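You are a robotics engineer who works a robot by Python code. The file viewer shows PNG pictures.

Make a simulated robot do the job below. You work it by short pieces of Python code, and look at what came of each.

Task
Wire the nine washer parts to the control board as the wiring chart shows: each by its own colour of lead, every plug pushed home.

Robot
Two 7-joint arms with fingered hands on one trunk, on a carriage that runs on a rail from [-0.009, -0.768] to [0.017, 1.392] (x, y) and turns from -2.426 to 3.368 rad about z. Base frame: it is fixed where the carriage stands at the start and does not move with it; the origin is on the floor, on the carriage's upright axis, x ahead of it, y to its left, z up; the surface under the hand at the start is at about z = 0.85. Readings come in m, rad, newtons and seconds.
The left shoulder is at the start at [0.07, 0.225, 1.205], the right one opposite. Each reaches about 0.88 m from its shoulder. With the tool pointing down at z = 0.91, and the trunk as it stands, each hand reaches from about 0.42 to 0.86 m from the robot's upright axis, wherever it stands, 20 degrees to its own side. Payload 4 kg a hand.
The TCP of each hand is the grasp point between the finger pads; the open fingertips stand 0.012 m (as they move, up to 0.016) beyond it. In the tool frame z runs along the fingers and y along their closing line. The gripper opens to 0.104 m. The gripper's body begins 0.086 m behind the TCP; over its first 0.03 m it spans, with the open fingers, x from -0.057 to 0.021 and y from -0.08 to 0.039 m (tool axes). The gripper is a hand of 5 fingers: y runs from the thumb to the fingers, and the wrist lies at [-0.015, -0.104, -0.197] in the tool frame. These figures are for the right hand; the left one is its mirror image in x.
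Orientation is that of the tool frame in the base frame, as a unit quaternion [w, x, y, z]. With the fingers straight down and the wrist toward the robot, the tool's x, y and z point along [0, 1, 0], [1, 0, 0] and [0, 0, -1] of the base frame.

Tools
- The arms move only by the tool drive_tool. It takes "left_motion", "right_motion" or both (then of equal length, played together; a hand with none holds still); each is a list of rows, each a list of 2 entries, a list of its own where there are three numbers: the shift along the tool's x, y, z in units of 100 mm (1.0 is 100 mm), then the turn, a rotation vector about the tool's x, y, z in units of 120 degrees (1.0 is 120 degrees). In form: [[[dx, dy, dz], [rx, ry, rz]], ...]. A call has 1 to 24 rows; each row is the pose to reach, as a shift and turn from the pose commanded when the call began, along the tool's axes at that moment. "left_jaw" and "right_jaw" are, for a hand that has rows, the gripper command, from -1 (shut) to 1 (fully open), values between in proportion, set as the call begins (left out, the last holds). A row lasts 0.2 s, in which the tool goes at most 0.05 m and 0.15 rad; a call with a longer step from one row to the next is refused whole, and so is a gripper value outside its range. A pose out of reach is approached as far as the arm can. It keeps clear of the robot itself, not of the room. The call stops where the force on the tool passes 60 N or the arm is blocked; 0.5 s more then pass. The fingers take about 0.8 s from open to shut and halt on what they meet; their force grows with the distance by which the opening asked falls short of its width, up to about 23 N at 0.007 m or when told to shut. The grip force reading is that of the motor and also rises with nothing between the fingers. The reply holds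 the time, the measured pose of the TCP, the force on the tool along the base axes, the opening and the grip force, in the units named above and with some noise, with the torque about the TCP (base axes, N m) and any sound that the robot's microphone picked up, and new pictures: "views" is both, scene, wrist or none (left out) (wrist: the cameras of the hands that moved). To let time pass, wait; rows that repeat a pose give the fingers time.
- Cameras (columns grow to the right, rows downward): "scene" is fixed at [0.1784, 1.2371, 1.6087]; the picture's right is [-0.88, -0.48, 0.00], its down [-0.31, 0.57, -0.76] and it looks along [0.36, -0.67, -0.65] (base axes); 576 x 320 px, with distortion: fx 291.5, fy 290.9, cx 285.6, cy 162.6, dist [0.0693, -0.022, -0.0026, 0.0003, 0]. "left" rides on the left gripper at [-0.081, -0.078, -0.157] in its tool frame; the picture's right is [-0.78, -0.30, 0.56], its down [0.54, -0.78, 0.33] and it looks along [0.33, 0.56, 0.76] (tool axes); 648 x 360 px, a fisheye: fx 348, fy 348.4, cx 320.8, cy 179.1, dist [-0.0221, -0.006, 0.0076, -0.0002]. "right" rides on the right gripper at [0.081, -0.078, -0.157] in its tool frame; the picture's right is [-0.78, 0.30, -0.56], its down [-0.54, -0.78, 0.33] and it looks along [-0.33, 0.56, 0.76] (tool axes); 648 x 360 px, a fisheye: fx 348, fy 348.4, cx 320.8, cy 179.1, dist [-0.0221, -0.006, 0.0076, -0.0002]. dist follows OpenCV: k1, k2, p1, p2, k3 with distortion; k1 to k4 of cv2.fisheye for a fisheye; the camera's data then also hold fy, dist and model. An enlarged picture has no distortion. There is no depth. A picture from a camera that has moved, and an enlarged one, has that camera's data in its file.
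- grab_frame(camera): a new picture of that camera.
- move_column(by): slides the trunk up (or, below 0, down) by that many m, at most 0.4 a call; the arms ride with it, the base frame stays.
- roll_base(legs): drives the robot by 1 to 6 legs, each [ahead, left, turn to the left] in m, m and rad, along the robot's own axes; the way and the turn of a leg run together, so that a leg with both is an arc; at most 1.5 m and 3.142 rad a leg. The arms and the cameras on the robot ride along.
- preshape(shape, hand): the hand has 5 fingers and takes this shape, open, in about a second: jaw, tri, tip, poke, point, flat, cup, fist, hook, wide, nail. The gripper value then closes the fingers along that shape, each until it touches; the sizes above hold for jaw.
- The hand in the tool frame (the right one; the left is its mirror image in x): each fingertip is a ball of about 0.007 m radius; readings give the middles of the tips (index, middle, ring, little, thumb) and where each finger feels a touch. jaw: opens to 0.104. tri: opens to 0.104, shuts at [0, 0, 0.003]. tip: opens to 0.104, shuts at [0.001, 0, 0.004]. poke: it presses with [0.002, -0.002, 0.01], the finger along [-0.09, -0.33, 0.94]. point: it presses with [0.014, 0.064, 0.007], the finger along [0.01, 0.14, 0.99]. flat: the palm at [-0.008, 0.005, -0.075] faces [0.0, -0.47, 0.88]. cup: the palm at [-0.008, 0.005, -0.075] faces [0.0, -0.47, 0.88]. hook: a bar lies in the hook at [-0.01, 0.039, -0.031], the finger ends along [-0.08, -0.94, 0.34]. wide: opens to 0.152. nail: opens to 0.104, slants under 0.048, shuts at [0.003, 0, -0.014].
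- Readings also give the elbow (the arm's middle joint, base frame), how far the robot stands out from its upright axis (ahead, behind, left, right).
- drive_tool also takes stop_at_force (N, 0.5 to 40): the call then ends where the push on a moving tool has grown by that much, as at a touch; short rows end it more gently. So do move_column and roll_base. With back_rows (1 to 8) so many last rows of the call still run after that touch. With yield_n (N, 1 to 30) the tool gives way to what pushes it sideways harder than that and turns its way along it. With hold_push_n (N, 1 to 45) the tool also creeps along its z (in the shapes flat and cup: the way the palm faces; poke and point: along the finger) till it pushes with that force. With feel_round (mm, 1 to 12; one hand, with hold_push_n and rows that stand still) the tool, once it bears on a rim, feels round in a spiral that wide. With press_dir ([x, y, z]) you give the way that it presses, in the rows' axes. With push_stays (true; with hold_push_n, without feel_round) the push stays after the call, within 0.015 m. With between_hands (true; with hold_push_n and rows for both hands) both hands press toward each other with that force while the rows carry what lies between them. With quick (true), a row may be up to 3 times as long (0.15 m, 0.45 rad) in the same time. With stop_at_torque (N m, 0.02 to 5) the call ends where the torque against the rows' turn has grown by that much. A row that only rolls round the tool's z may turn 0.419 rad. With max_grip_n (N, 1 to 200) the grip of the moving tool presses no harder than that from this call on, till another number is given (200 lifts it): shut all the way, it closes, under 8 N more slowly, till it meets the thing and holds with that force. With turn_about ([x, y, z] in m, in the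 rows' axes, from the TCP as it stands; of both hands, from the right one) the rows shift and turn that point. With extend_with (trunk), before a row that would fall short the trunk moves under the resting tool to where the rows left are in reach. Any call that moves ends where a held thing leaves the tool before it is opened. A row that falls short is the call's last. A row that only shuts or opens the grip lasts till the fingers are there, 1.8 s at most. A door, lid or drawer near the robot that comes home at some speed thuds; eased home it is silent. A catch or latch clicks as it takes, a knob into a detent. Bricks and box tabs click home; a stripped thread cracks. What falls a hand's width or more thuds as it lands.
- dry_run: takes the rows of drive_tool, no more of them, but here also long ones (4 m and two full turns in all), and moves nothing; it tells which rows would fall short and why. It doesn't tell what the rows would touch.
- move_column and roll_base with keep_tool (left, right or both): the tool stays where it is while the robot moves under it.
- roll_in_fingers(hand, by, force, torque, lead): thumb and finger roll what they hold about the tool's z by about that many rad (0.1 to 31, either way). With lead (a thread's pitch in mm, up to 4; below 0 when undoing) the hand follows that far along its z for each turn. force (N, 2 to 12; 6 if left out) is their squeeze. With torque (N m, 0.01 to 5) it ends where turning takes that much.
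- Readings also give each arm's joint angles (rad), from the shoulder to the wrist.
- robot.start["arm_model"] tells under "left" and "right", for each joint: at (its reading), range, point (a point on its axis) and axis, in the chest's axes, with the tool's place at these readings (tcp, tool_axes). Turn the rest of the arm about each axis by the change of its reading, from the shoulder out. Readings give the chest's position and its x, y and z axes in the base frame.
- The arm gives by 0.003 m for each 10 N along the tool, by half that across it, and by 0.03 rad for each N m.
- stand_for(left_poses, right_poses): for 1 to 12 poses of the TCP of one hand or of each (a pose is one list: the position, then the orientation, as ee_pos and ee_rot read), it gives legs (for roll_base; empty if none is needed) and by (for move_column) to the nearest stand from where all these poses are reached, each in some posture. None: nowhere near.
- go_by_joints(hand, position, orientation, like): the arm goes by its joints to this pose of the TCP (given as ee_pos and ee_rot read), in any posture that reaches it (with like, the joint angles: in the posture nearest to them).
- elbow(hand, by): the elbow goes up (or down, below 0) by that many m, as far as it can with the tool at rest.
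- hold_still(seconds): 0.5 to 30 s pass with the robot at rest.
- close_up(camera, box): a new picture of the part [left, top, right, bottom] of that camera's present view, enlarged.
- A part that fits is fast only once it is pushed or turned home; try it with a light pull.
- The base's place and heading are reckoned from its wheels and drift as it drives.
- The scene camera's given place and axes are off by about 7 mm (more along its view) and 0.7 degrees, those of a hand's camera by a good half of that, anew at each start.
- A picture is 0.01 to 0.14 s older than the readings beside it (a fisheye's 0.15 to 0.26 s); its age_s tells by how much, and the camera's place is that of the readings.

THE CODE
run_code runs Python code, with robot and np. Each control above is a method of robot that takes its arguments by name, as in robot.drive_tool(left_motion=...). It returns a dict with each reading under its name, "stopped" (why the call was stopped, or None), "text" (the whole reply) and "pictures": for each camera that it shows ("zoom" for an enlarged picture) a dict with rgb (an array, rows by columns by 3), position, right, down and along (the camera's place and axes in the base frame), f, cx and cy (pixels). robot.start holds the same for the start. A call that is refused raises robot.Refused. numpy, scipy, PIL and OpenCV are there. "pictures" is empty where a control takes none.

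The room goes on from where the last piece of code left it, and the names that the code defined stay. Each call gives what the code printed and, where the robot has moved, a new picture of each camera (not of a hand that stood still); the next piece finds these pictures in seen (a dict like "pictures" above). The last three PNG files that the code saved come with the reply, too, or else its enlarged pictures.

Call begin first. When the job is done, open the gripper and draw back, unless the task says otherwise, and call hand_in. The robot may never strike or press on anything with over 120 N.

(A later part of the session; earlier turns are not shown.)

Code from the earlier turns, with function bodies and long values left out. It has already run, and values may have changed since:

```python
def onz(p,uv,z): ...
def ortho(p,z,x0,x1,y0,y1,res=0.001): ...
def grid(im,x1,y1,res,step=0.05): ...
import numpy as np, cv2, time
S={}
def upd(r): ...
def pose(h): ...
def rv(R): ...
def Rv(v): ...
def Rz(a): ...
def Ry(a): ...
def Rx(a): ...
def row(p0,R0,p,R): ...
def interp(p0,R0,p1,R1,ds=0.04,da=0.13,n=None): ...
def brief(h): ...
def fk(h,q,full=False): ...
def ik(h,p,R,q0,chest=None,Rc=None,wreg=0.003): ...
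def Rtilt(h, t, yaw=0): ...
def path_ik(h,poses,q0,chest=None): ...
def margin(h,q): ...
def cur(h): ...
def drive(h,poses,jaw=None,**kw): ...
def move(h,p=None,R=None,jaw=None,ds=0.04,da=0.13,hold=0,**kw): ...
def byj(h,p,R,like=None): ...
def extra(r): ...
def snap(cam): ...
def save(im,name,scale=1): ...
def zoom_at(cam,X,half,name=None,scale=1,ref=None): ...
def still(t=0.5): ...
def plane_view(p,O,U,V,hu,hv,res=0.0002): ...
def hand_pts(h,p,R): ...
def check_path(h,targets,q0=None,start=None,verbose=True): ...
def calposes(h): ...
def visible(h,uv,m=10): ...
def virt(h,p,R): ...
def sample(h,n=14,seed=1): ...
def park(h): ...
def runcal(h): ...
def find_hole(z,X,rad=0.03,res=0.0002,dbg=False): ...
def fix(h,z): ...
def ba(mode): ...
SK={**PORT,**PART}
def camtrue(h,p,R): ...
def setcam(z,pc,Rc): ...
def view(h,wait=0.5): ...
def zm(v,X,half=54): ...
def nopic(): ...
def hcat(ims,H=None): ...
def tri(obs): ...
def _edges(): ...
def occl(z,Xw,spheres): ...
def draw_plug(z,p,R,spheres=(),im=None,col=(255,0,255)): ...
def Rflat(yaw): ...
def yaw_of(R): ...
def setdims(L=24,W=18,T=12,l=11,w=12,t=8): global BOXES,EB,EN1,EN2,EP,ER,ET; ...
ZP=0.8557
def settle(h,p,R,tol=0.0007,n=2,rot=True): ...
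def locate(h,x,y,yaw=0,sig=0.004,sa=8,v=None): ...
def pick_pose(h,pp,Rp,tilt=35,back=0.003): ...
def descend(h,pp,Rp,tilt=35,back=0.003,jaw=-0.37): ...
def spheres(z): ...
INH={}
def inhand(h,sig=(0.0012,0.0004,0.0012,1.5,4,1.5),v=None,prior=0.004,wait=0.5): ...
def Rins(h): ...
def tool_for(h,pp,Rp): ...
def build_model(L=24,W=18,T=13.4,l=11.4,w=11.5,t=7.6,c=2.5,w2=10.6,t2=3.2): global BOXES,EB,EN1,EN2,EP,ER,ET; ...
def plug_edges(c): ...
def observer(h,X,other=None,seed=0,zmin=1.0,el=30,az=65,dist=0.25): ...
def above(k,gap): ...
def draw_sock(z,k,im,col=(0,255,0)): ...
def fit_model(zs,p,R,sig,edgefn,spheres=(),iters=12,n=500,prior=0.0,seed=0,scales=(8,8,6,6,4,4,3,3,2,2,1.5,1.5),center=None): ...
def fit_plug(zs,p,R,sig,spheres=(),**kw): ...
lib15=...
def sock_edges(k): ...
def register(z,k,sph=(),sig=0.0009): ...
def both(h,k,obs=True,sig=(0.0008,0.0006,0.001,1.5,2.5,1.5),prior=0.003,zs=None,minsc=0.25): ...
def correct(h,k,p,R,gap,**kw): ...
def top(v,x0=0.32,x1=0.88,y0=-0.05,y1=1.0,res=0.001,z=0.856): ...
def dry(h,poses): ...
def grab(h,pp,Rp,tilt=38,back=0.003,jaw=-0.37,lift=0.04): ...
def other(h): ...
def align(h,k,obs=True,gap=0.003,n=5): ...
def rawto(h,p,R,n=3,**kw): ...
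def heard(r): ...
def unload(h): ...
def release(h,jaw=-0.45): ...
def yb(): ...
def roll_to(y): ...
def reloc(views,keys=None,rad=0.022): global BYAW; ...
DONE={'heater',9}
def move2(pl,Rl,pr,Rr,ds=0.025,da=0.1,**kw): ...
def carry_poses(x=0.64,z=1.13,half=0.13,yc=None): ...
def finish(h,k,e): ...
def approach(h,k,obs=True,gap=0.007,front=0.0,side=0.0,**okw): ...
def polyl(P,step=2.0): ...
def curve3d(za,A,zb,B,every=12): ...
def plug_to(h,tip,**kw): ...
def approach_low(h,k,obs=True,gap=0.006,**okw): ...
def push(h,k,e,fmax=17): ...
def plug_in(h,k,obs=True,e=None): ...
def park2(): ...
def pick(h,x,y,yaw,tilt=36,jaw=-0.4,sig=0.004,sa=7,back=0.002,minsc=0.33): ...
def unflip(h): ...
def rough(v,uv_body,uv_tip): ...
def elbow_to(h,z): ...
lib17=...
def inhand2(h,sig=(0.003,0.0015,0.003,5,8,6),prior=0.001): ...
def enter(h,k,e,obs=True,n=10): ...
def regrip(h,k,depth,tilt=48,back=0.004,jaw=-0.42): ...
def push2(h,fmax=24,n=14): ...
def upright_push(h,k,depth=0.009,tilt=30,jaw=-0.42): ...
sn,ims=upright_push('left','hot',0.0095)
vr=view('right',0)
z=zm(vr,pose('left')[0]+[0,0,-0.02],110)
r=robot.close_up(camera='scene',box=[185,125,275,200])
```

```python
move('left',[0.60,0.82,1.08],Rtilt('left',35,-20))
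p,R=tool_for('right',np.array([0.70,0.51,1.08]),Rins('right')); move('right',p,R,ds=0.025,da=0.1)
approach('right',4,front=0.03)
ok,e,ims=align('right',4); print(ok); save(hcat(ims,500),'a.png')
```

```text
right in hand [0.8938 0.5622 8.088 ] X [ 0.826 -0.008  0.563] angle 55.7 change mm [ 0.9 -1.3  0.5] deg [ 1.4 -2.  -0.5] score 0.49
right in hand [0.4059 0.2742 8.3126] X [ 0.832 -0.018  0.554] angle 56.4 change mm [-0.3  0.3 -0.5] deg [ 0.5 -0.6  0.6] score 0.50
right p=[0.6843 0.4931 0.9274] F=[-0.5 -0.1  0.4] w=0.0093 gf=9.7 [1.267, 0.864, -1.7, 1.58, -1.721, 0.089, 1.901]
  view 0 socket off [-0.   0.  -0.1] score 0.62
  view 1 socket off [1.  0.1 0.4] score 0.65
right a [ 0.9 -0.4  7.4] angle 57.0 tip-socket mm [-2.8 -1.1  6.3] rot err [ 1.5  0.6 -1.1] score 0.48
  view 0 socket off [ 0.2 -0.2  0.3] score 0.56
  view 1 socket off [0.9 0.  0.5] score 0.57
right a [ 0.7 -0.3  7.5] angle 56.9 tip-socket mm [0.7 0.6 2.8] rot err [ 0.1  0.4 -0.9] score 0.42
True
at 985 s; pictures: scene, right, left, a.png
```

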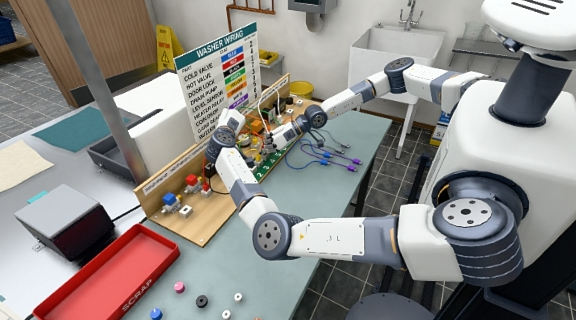

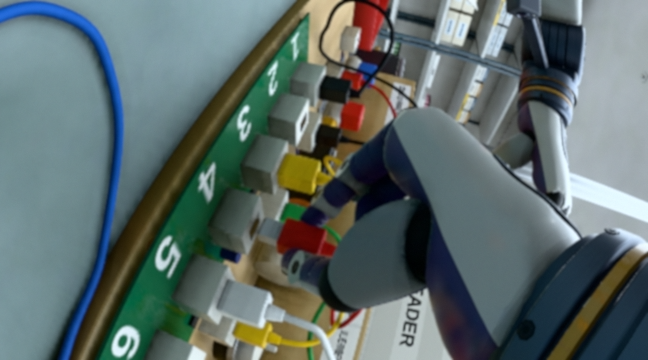

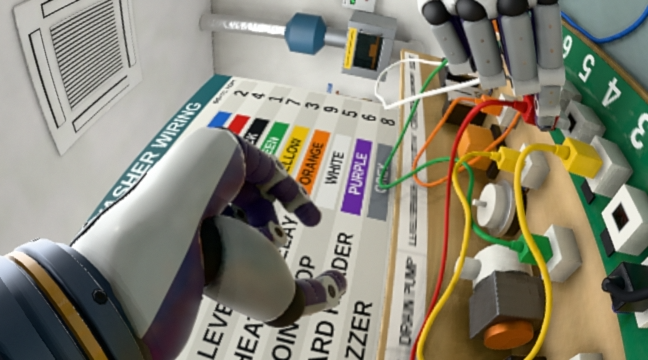

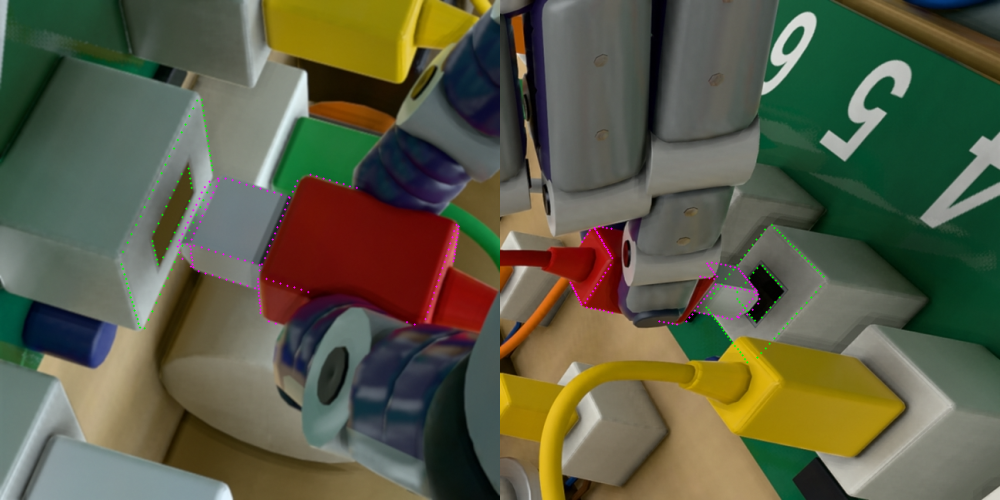

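```python
def push(h,k,e,fmax=15.5):
    pc,Rc=cur(h); z0=pose(h)[0][2]-e[2]; snap_=False; log=[]; lat=np.zeros(3); F=np.zeros(3)
    for d in(0.003,0.006,0.009,0.012,0.015,0.017,0.019,0.021,0.023,0.025):
        lat[:2]+=np.clip(F[:2]*0.0004,-0.0007,0.0007)*(np.abs(F[:2])>0.7)
        r=rawto(h,pc+lat-[0,0,d],Rc,stop_at_force=12); F=np.array(S.get(h+'_mean force',S[h+'_wrist_force'])); dep=z0-pose(h)[0][2]
        log.append('%.1fmm %s %s'%(dep*1000,F.round(1),heard(r)))
        if snap_: break
        if 'snap' in heard(r): snap_=True; continue
        if r['stopped'] or F[2]>fmax: break
    print('; '.join(log)); return snap_,(pc,Rc,z0,e[2])
def finish(h,k,e):
    sn,st=push(h,k,e)
    v=view(h); im=zm(v,SK[k]+[0,0,0.008],54)['rgb']
    if sn:
        DONE.add(k); release(h,jaw=-0.5); p,R=cur(h); move(h,p+[-0.06,0,0.07],ds=0.02,stop_at_force=6)
    else: print('NO SNAP')
    return sn,im
sn,ims=plug_in('right',4,e=e); save(hcat(ims,400),'a.png')
```

```text
view 0 socket off [-0.2  0.3 -0.3] score 0.49
  view 1 socket off [0.9 0.  0.5] score 0.57
right a [ 0.7 -0.2  7.4] angle 57.2 tip-socket mm [ 0.5 -0.9  0.6] rot err [-0.1  0.7 -0.5] score 0.49
   F [-0.13  0.37 -0.39]
  view 0 socket off [ 0.1 -0.2 -0.1] score 0.52
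  view 1 socket off [0.9 0.  0.5] score 0.55
right a [ 0.5 -0.4  7.4] angle 57.2 tip-socket mm [ 0.3 -0.5  0.4] rot err [ 0.3  0.7 -0.5] score 0.50
   F [-0.21 -0.02 -0.19]
  view 0 socket off [-0.5  0.5 -1. ] score 0.43
  view 1 socket off [0.7 0.1 0.2] score 0.30
right a [ 0.5 -0.4  7.5] angle 56.7 tip-socket mm [ 0.6  0.1 -2.4] rot err [ 0.3  0.2 -0.2] score 0.46
   F [ 0.09 -0.22  0.12]
  view 0 socket off [ 0.1 -0.4 -0.5] score 0.40
  view 1 socket off [0.6 0.2 0. ] score 0.27
right a [-0.1 -0.   7.4] angle 54.8 tip-socket mm [ 1.5  0.1 -3.1] rot err [-0.7 -1.7  0.2] score 0.44
   F [0.19 0.06 2.14]
5.1mm [-0.6  1.   2.9] ; 7.9mm [-1.1 -0.6  4.2] ; 9.7mm [-1.2 -1.7  5.8] ; 9.6mm [-0.8 -1.1  9. ] ; 14.6mm [-0.7 -0.8  8.4] heard: snap; 15.1mm [ 0.7 -0.6  9.9] 
released right p=[0.6568 0.493  0.9286] F=[ 0.2  0.8 -0.5] w=0.0276 gf=0.2
at 1006 s; pictures: scene, right, a.png
```

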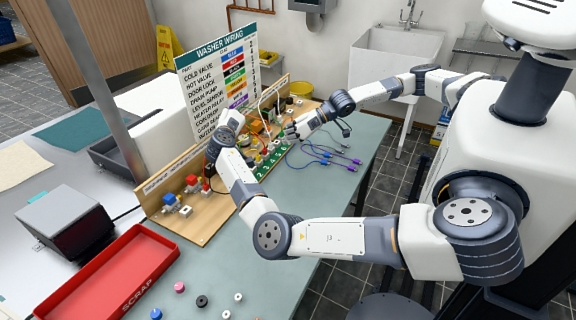

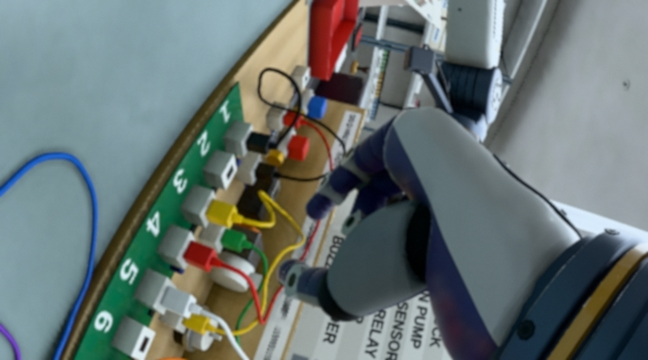

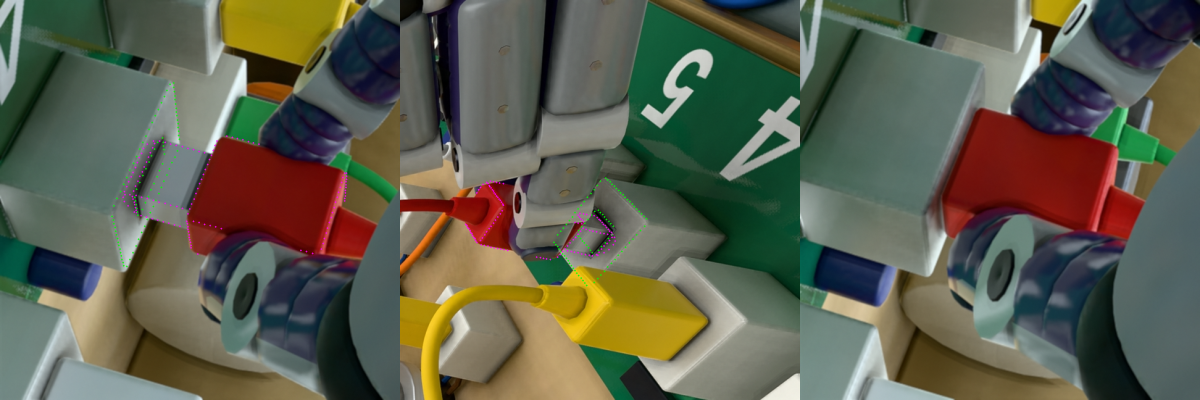

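```python
move('left',[0.58,0.72,1.13],Rtilt('left',30,-25)); park2(); unflip('left'); unflip('right'); roll_to(0.31)
move('right',[0.63,0.28,1.04],Rtilt('right',0,-10),jaw=-0.42)
v=view('right'); z1=zm(v,[0.47,0.34,0.856],110); z2=zm(v,[0.59,0.32,0.856],70)
save(hcat([grid(ortho(z1,0.858,0.34,0.60,0.2,0.46,0.0004),0.60,0.46,0.0004,0.02),grid(ortho(z2,0.853,0.52,0.66,0.25,0.39,0.00025),0.66,0.39,0.00025,0.02)],650),'a.png')
```

```text
left p=[0.4513 1.0132 1.1313] F=[ 0.3 -0.1  0.1] w=0.0334 gf=0.0 [ 1.26  1.41 -0.93  1.82 -1.    1.49  1.97]
right p=[0.4533 0.2929 1.1291] F=[ 0.3 -0.1 -0.2] w=0.0276 gf=0.0 [ 1.38  1.44 -1.07  1.81 -0.99  1.47  1.95] 
base [0.0049, 0.3147, -0.002] None
at 1018 s; pictures: scene, right, left, a.png
```

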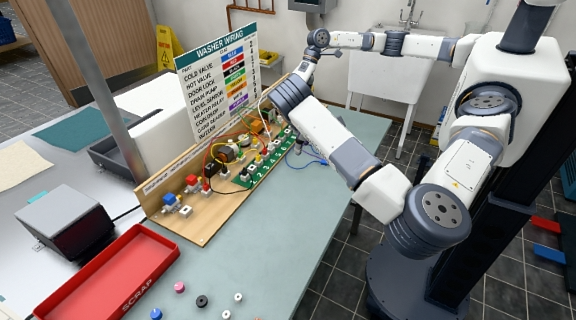

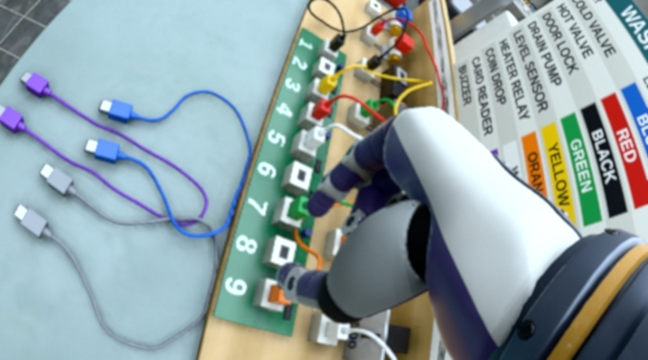

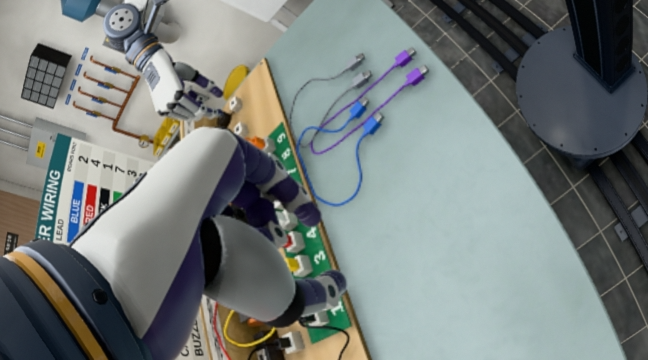

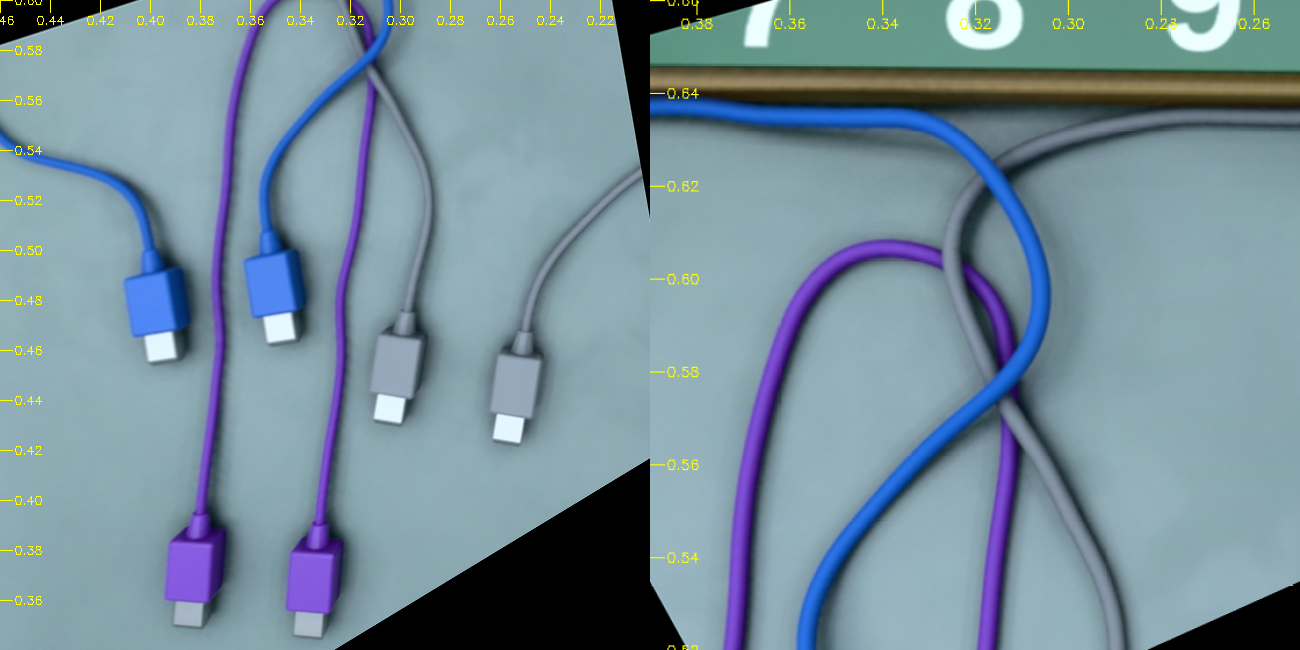

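```python
ok,ims=pick('right',0.446,0.254,-7,back=0.0025)
if ok:
    p,R=cur('right'); move('right',[0.46,0.12,0.89],ds=0.015); move('right',[0.47,0.0,0.89],ds=0.015)
    move('left',[0.56,0.36,1.06],Rtilt('left',0,-10),jaw=-0.42)
    v=view('left'); ims.append(top(v,0.33,0.68,0.0,0.5,0.0007))
save(hcat(ims,500),'a.png')
```

```text
plug [0.4465 0.2568 0.8557] yaw -5.4 score 0.28 px [239. 254.] [ True]
POOR FIT
at 1021 s; pictures: scene, right, a.png
```

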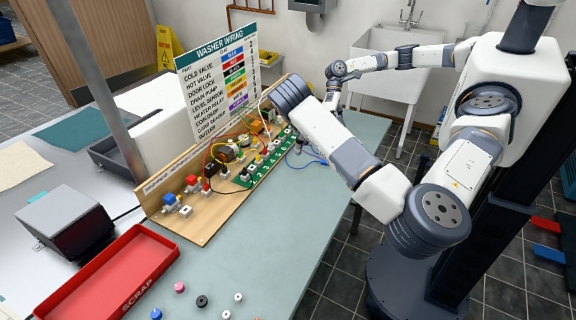

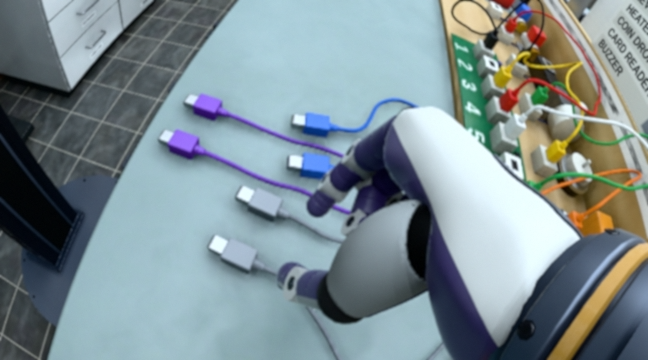

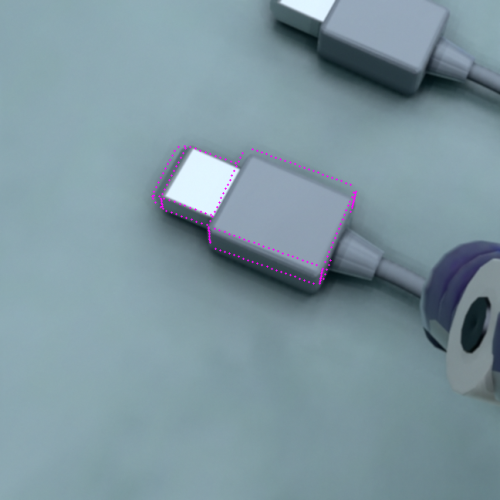

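```python
FINE=(4,3,3,2.5,2,2,1.5,1.5)
def locate(h,x,y,yaw=0,sig=0.004,sa=8,v=None):
    v=v or view(h); X=np.array([x,y,ZP]); z=zm(v,X,60); sp=spheres(v)
    p,R,sc=fit_plug([z],X,Rflat(yaw),[sig,sig,0,0,0,sa],sp)
    p,R,sc=fit_plug([z],p,R,[0.001,0.001,0,0,0,2],sp,n=600,scales=FINE)
    print('plug',p,'yaw %.1f score %.2f'%(yaw_of(R),sc))
    return p,R,sc,draw_plug(z,p,R,sp)
lib17=lib17.replace("sp,n=250)","sp,n=500,scales=FINE)"); exec(lib17)
ok,ims=pick('right',0.4465,0.2555,-7,back=0.0025,sig=0.002,sa=3,minsc=0.28)
if ok:
    p,R=cur('right'); move('right',[0.46,0.12,0.89],ds=0.015); move('right',[0.47,0.0,0.89],ds=0.015)
    move('left',[0.56,0.36,1.06],Rtilt('left',0,-10),jaw=-0.42)
    v=view('left'); ims.append(top(v,0.33,0.68,0.0,0.5,0.0007))
save(hcat(ims,500),'a.png')
```

```text
plug [0.4481 0.2558 0.8557] yaw -7.5 score 0.40
re-seen [-0.5 -0.9  0. ] yaw -10.5 score 0.44
STOPPED: stopped in row 5 (right hand): the force on the tool changed by as much as was asked; the commanded pose now lies on the row's line, as far along as the tool got
at pick, off [ 1.2 -2.7  1.6] [0.17, -0.49, 3.19] [[0.0002, 0.0091, 0.0032], None, None, None, [-0.0006, -0.0129, 0.0048]]
right p=[0.4528 0.2516 0.9008] F=[0.6 0.  0.1] w=0.0172 gf=10.4 right_touch: [[0.0004, 0.0087, 0.0028], -, -, -, [-0.0002, -0.01, 0.0026]]
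right in hand [0.0183 0.6018 8.0974] X [ 0.797 -0.058  0.601] angle 53.0 change mm [-1.1  0.7 -2.5] deg [0.7 1.  3.7] score 0.52
[ 1.05  0.61 -1.32  1.45 -1.11  1.25  2.57]
at 1041 s; pictures: scene, right, left, a.png
```

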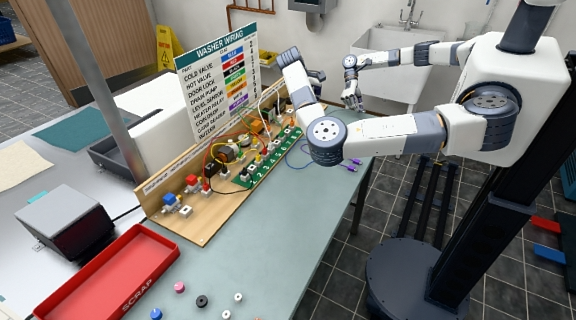

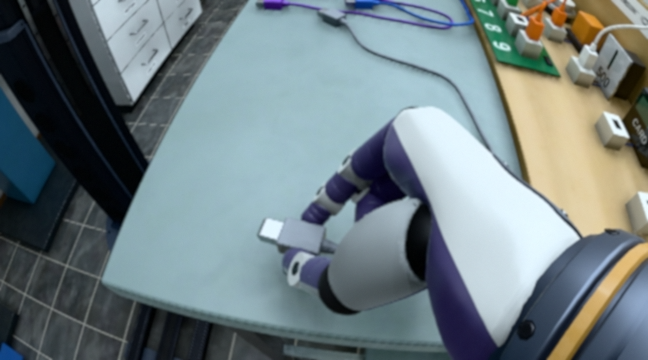

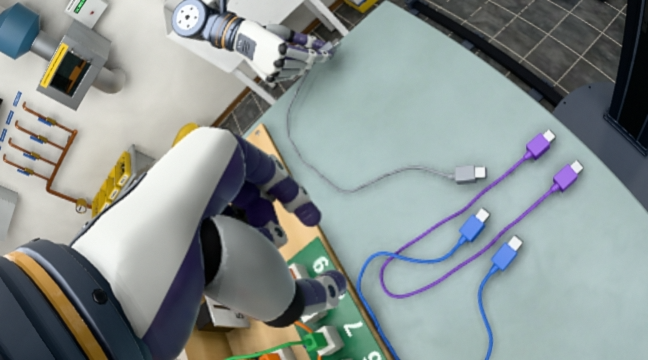

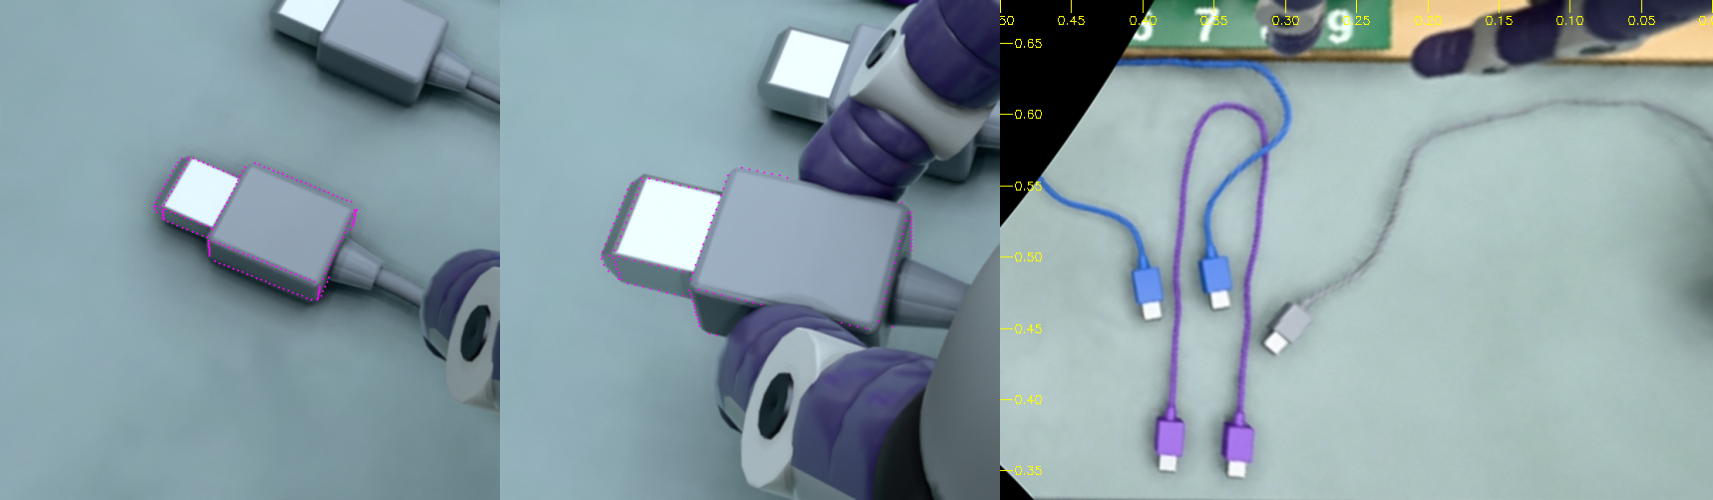

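```python
ok,ims=pick('left',0.454,0.297,-38,back=0.0025,sig=0.002,sa=5,minsc=0.28,jaw=-0.44)
if ok:
    move2([0.47,0.33,1.02],None,[0.47,0.08,1.02],None,ds=0.02)
    move2(*carry_poses(x=0.64,z=1.14,half=0.14)); roll_to(0.19)
    move2(*carry_poses(x=0.68,z=1.08,half=0.14))
    vl=view('left'); vr=view('right',0); reloc([vl,vr])
    X=np.array([0.862,0.1,0.945]); ims.append(plane_view(zm(vr,X,130),X,[0,-1,0],[0,0,-1],0.13,0.07,0.0005))
save(hcat(ims,300),'a.png')
```

```text
plug [0.4539 0.2981 0.8557] yaw -40.0 score 0.45
re-seen [-0.6  0.2  0. ] yaw -39.5 score 0.50
STOPPED: stopped in row 5 (left hand): the force on the tool changed by as much as was asked; the commanded pose now lies on the row's line, as far along as the tool got
at pick, off [0.7 0.3 2.3] [-0.32, 1.12, 5.04] [[0.0049, 0.0229, 0.0117], None, None, None, [0.0054, -0.0244, 0.0116]]
left p=[0.4581 0.295  0.9012] F=[ 0.1  0.9 -1. ] w=0.0123 gf=10.3 left_touch: [[-0.0003, 0.0088, 0.0034], -, -, -, [-0.0007, -0.0084, 0.0023]] | right_touch: [[0.0006, 0.0083, 0.0032], -, -, -, [0.0006, -0.0085, 0.0028]]
left in hand [-0.0465 -0.0893  7.4334] X [-0.797 -0.026  0.604] angle 52.8 change mm [-0.2  0.4 -1.2] deg [-0.2  1.2 -1.1] score 0.53
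[ 1.22 -0.04 -1.51  0.75 -1.12  1.83  1.93]
left p=[0.4691 0.3298 1.019 ] F=[ 0.4  0.2 -0.4] w=0.0122 gf=10.2 [ 1.43  0.11 -1.52  0.96 -0.92  1.91  2.08]
right p=[0.4721 0.0786 1.0209] F=[ 0.3  0.1 -0.1] w=0.0168 gf=10.3 [ 1.2   0.92 -1.2   1.42 -0.93  1.62  2.46] 
left p=[0.6329 0.4556 1.1458] F=[ 0.1 -0.3  0.2] w=0.0122 gf=9.5 [ 1.43  0.96 -1.28  1.91 -1.8   0.69  2.26]
right p=[0.6336 0.171  1.145 ] F=[ 0.3 -0.3  0.6] w=0.0169 gf=10.4 [ 1.28  0.94 -1.09  1.92 -1.85  0.75  2.25] 
base [0.0026, 0.1937, 0.0] None 
left p=[0.6722 0.3329 1.0837] F=[ 0.  -0.6 -0.1] w=0.0122 gf=10.8 [ 1.32  0.88 -1.31  1.74 -1.8   0.58  2.12]
right p=[0.6735 0.0506 1.0829] F=[ 0.   0.  -0.6] w=0.0169 gf=10.2 [ 1.18  0.86 -1.12  1.75 -1.86  0.64  2.11] 
reloc n=7 shift mm [-1.2  1.1] yaw 0.04 max resid 1.4
at 1065 s; pictures: scene, right, left, a.png
```

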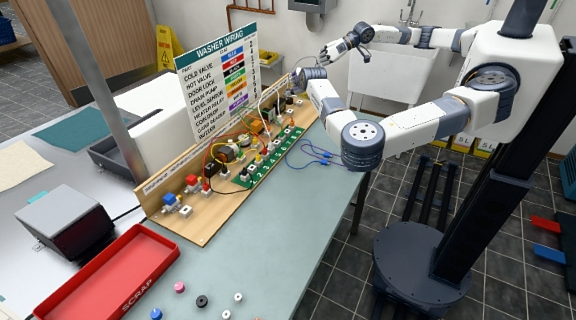

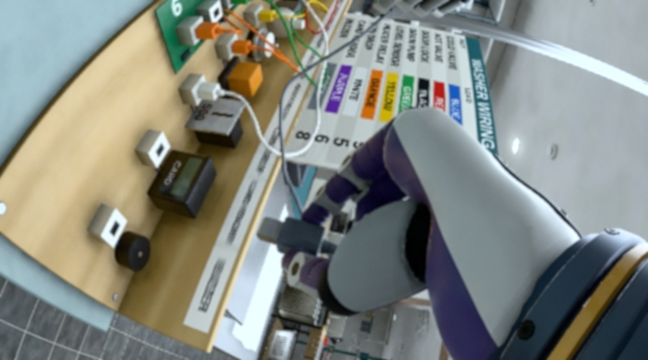

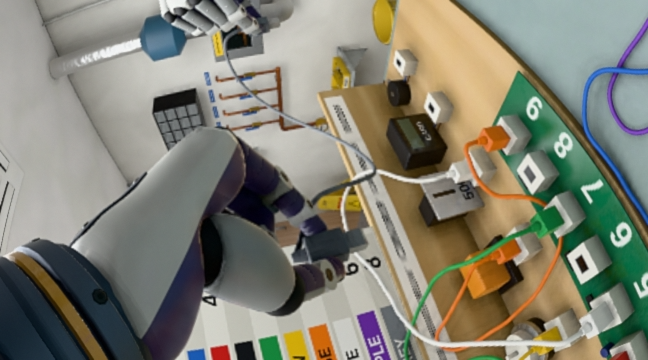

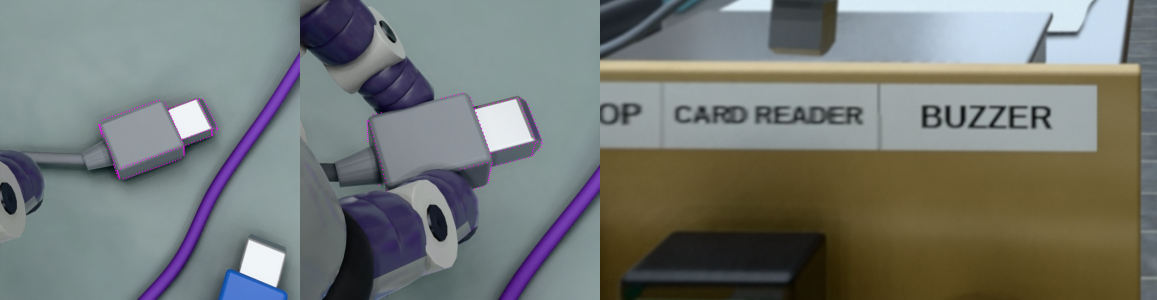

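```python
approach('right','buzzer',front=0.02)
ok,e,ims=align('right','buzzer'); print(ok); save(hcat(ims,500),'a.png')
```

```text
right in hand [0.9463 0.6754 8.5014] X [0.802 0.004 0.597] angle 53.3 change mm [ 1.  -0.1  0.2] deg [ 0.3 -0.4 -3.6] score 0.48
right in hand [1.084  0.464  8.2293] X [ 0.797 -0.01   0.604] angle 52.8 change mm [-0.1  0.2  0.3] deg [1.1 0.5 0.8] score 0.45
right p=[0.7541 0.0479 0.9213] F=[0.1 0.6 0.1] w=0.0160 gf=10.2 [1.012, 0.592, -1.141, 1.201, -1.52, 0.48, 1.426]
  view 0 socket off [ 0.7 -1.   0.5] score 0.68
  view 1 socket off [0.8 0.2 0.3] score 0.67
right a [ 1.9 -0.7  7.2] angle 57.2 tip-socket mm [-4.  -0.2  6.5] rot err [0.5 4.2 0.6] score 0.37
  view 0 socket off [ 0.1 -0.2  0. ] score 0.63
  view 1 socket off [ 0.5 -0.2  0.7] score 0.63
right a [ 2.9 -1.1  7.2] angle 58.7 tip-socket mm [ 0.2 -0.5  2.4] rot err [0.  2.9 0.7] score 0.31
True
at 1077 s; pictures: scene, right, left, a.png
```

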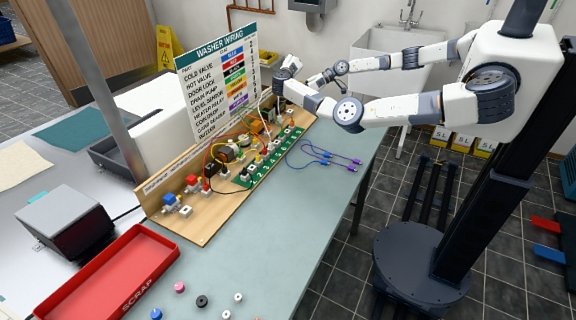

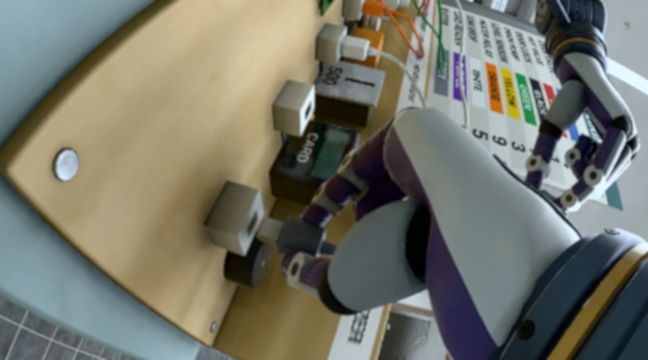

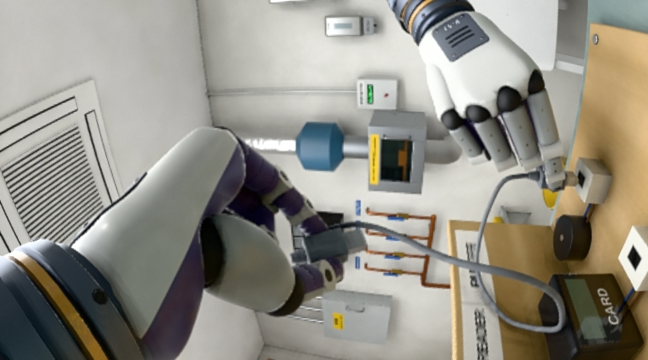

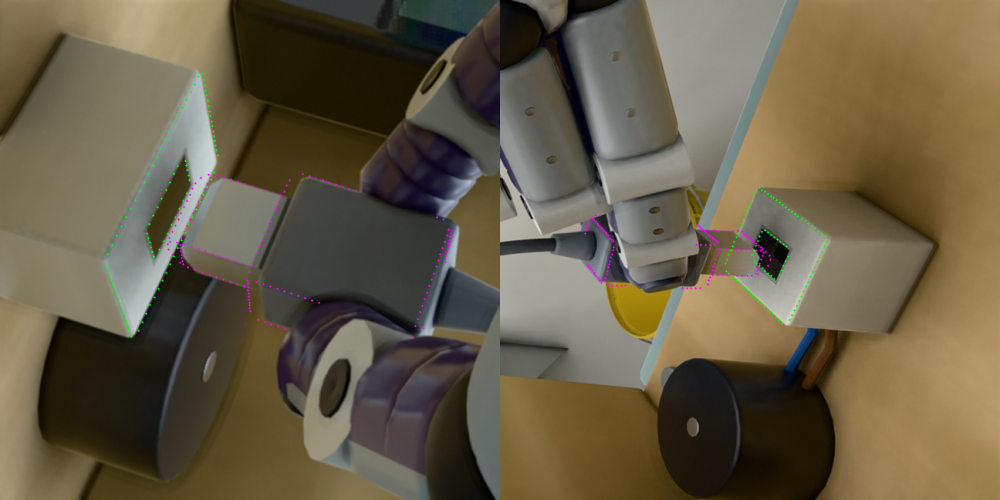

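```python
lib15b=lib15.replace("    p,R,sc=fit_plug(zr,pw,Rw,sig,sp,prior=prior,iters=16,center=np.array([0.003,0,0]))\n",
"""    C=[fit_plug(zr,pw,Rw,sig,sp,prior=prior,iters=16,center=np.array([0.003,0,0]))]
    for j,dx in enumerate(MULTI): C.append(fit_plug(zr,pw+Rw[:,0]*dx,Rw,sig,sp,prior=prior,iters=16,n=700,center=np.array([0.003,0,0]),scales=FINE,seed=j+1))
    p,R,sc=max(C,key=lambda c:c[2])
"""); exec(lib15b); MULTI=(0,-0.0013)
a,B=INH['right']; INH['right']=(np.array([0.0015,-0.0004,0.0074]),B@Ry(3))
for i in range(2): p,R,zs,ims=both('right','buzzer',sig=(0.001,0.0007,0.001,2,3,2))
save(hcat(ims,500),'a.png')
```

```text
view 0 socket off [ 0.1 -0.3  0.1] score 0.64
  view 1 socket off [ 0.5 -0.2  0.7] score 0.63
right a [ 1.3 -1.1  5.8] angle 55.9 tip-socket mm [ 1.1 -1.3  4.5] rot err [-1.8  0.1  0.6] score 0.44
  view 0 socket off [ 0.1 -0.3  0. ] score 0.62
  view 1 socket off [ 0.6 -0.1  0.7] score 0.63
right a [ 1.3 -1.1  5.9] angle 56.1 tip-socket mm [ 1.2 -1.3  4.5] rot err [-1.7  0.3  0.8] score 0.43
at 1078 s; pictures: scene, a.png
```

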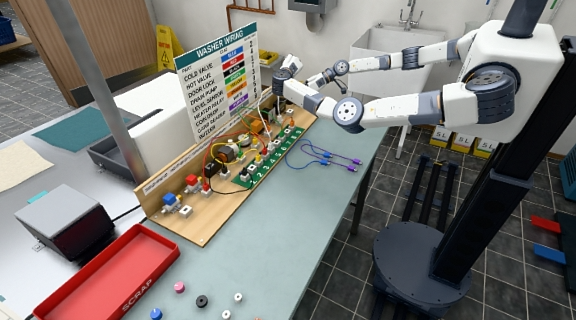

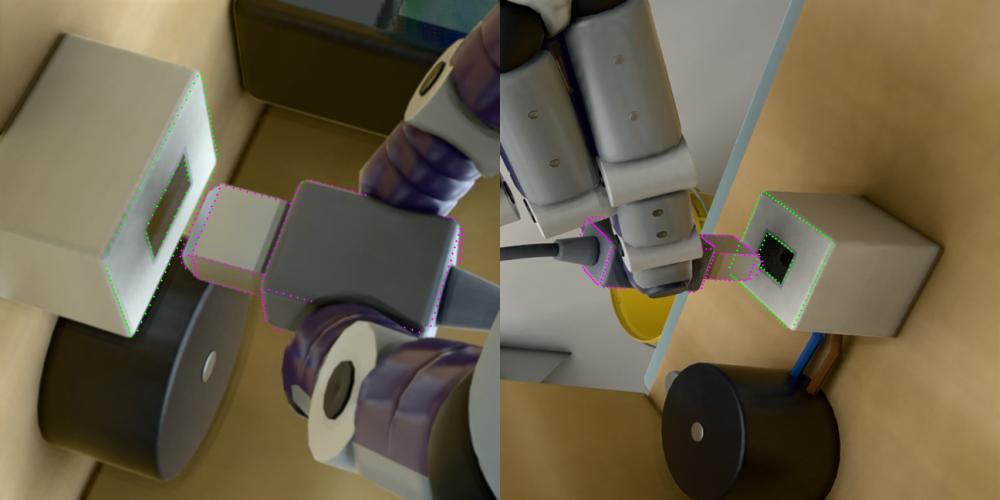

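```python
sn,ims=plug_in('right','buzzer'); save(hcat(ims,400),'b.png')
if sn:
    move('right',[0.62,0.04,1.08],Rtilt('right',35,20))
    p,R=tool_for('left',np.array([0.70,0.31,1.08]),Rins('left')); move('left',p,R,ds=0.025,da=0.1)
    approach('left',8,front=0.035)
    ok,e,ims=align('left',8); print(ok); save(hcat(ims,500),'a.png')
```

```text
view 0 socket off [ 0.1 -0.3  0. ] score 0.61
  view 1 socket off [ 0.6 -0.2  0.7] score 0.63
right a [ 1.3 -1.2  5.8] angle 56.0 tip-socket mm [ 1.1 -1.4  4.5] rot err [-1.6  0.1  0.3] score 0.43
  view 0 socket off [ 0.5 -1.  -0. ] score 0.63
  view 1 socket off [ 0.6 -0.1  0.7] score 0.58
right a [ 1.6 -0.9  6. ] angle 55.9 tip-socket mm [-0.1  0.8  3.2] rot err [-0.9  0.1 -0.2] score 0.43
  view 0 socket off [ 0.4 -0.9 -0.1] score 0.63
  view 1 socket off [ 0.6 -0.1  0.6] score 0.60
right a [ 1.6 -1.   5.9] angle 56.0 tip-socket mm [-0.   0.6  3.2] rot err [-0.8  0.2 -0.3] score 0.43
  view 0 socket off [ 0.3 -0.6  0.2] score 0.58
  view 1 socket off [ 0.7 -0.1  0.6] score 0.57
right a [ 1.5 -0.7  6.5] angle 56.7 tip-socket mm [-1.   0.1  1. ] rot err [-1.2  0.8 -0.3] score 0.45
   F [0.09 0.41 0.2 ]
  view 0 socket off [ 0.3 -1.  -0.7] score 0.46
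  view 1 socket off [ 0.6 -0.1  0.5] score 0.55
right a [ 1.7 -0.9  6. ] angle 56.8 tip-socket mm [ 0.4 -0.5 -1.7] rot err [-1.4  1.  -0.1] score 0.46
   F [ 0.13  0.03 -0.27]
  view 0 socket off [ 0.6 -0.9  0.6] score 0.49
  view 1 socket off [0.5 0.  0.3] score 0.43
right a [ 1.  -1.   5.9] angle 55.8 tip-socket mm [-0.1 -0.4 -3.2] rot err [-2.3 -0.1 -0.1] score 0.38
   F [ 0.07 -0.11  1.5 ]
7.0mm [-0.5 -0.3  3.6] ; 8.5mm [ 0.1 -0.4  4.4] ; 9.9mm [-0.7 -0.2  7.6] ; 11.0mm [-0.8  0.3 10.6] ; 14.3mm [-0.7 -0.2  9.3] heard: snap; 14.4mm [-0.6 -1.1 10. ] 
released right p=[0.7267 0.0504 0.9245] F=[0.4 1.  0.1] w=0.0283 gf=0.1 
left in hand [ 0.6469 -0.2651  8.2562] X [-0.751 -0.128  0.647] angle 49.3 change mm [-0.1 -0.2 -1.1] deg [ 0.4  3.5 -5.9] score 0.41
left in hand [ 2.0332 -0.755   7.8886] X [-0.713 -0.218  0.667] angle 46.9 change mm [-1.2 -0.7 -0.6] deg [ 0.7  2.2 -5.3] score 0.38
left p=[0.6797 0.3129 0.928 ] F=[-0.6  0.1 -0.5] w=0.0116 gf=9.6 [1.11, 0.777, -1.452, 1.506, -1.379, 0.215, 1.703]
  view 0 socket off [-0.5 -1.2  0.1] score 0.57
  view 1 socket off [ 1.  -0.5 -0.1] score 0.54
left a [ 1.8 -1.3  5.7] angle 50.8 tip-socket mm [-5.   1.8  8.7] rot err [ 2.1  3.9 -5.8] score 0.42
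  view 0 socket off [-0.1 -0.5  0.5] score 0.50
  view 1 socket off [ 0.4 -0.   0.2] score 0.51
left a [ 1.4 -1.4  5.5] angle 51.0 tip-socket mm [ 0.5 -0.2  2.6] rot err [ 1.4  1.2 -2.8] score 0.44
True
at 1115 s; pictures: scene, right, left, b.png, a.png
```

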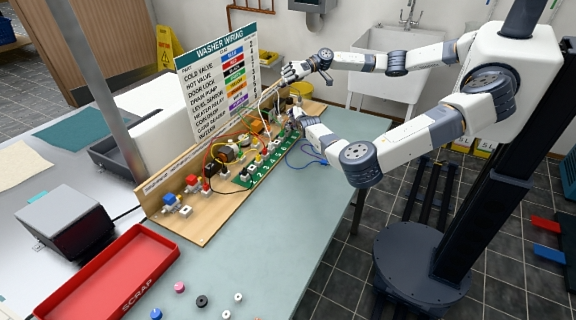

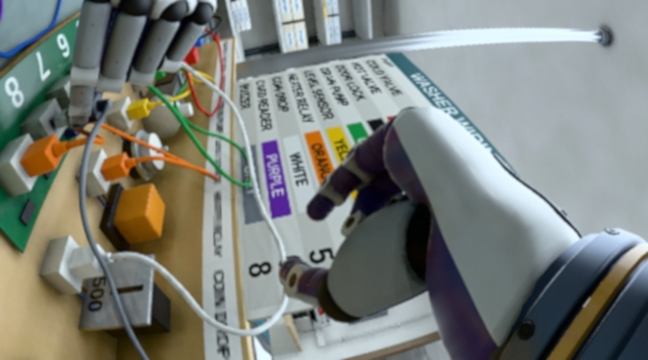

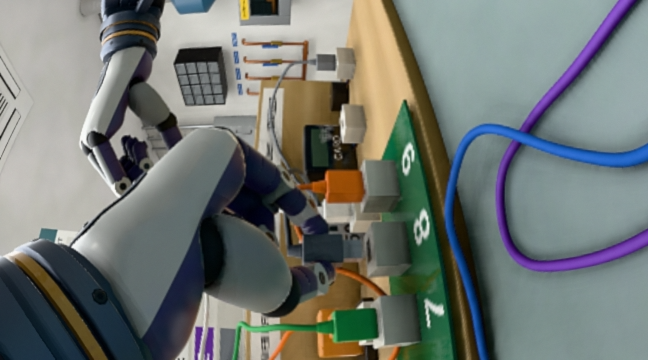

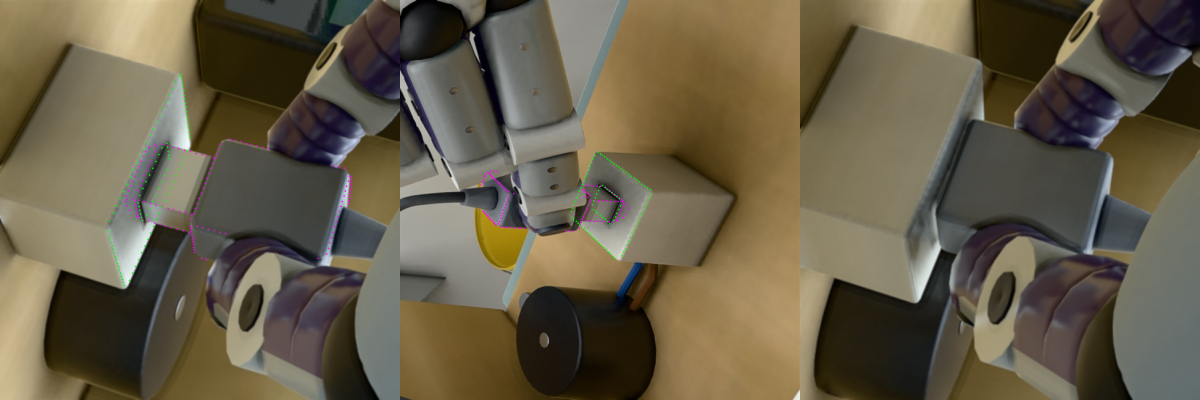

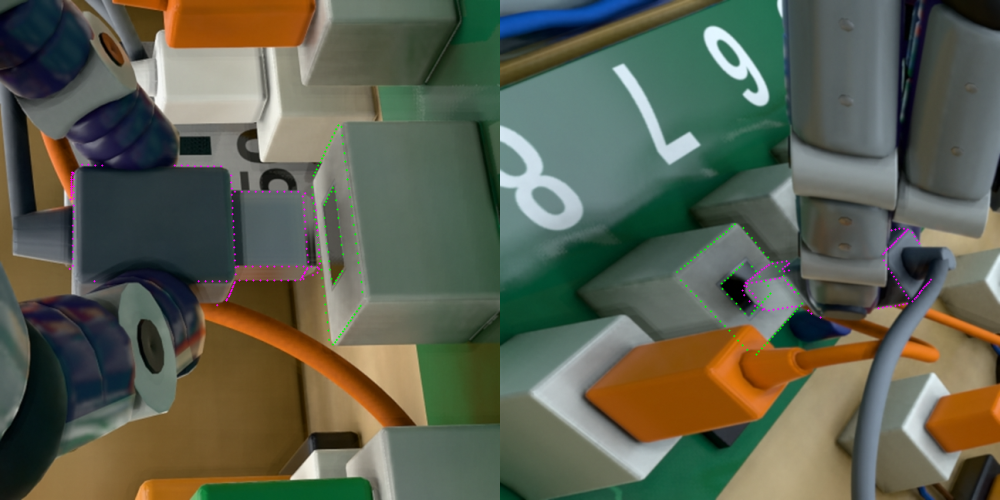

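```python
MULTI=(0,)
sn,ims=plug_in('left',8,e=e); save(hcat(ims,430),'a.png')
```

```text
view 0 socket off [-0.3 -0.5 -0.5] score 0.47
  view 1 socket off [ 0.4 -0.1  0.1] score 0.55
left a [ 1.5 -1.4  5.5] angle 50.8 tip-socket mm [0.3 0.1 0.5] rot err [ 1.3  1.  -2.9] score 0.48
   F [ 0.39  0.07 -0.42]
  view 0 socket off [-0.6 -1.5 -0.2] score 0.39
  view 1 socket off [0.2 0.3 0.5] score 0.40
left a [ 1.  -1.8  5.9] angle 50.3 tip-socket mm [ 0.5  0.3 -3.3] rot err [ 2.2  0.7 -3.9] score 0.43
   F [-0.23  0.19  1.12]
5.4mm [-0.3 -0.4  2.3] ; 8.1mm [-1.2  1.4  3.6] ; 8.6mm [-1.2  0.4  6.3] ; 9.9mm [-1.8  0.6  8.7] ; 11.9mm [-0.5  0.7  9.4] ; 11.7mm [-0.8  1.  10.5] ; 14.4mm [-0.5  1.1 12.2] ; 18.0mm [0.7 2.2 9.4] heard: snap; 18.2mm [ 0.   2.4 10.9] 
released left p=[0.6558 0.3136 0.9244] F=[-1.  -0.6  0.5] w=0.0259 gf=0.1
at 1136 s; pictures: scene, left, a.png
```

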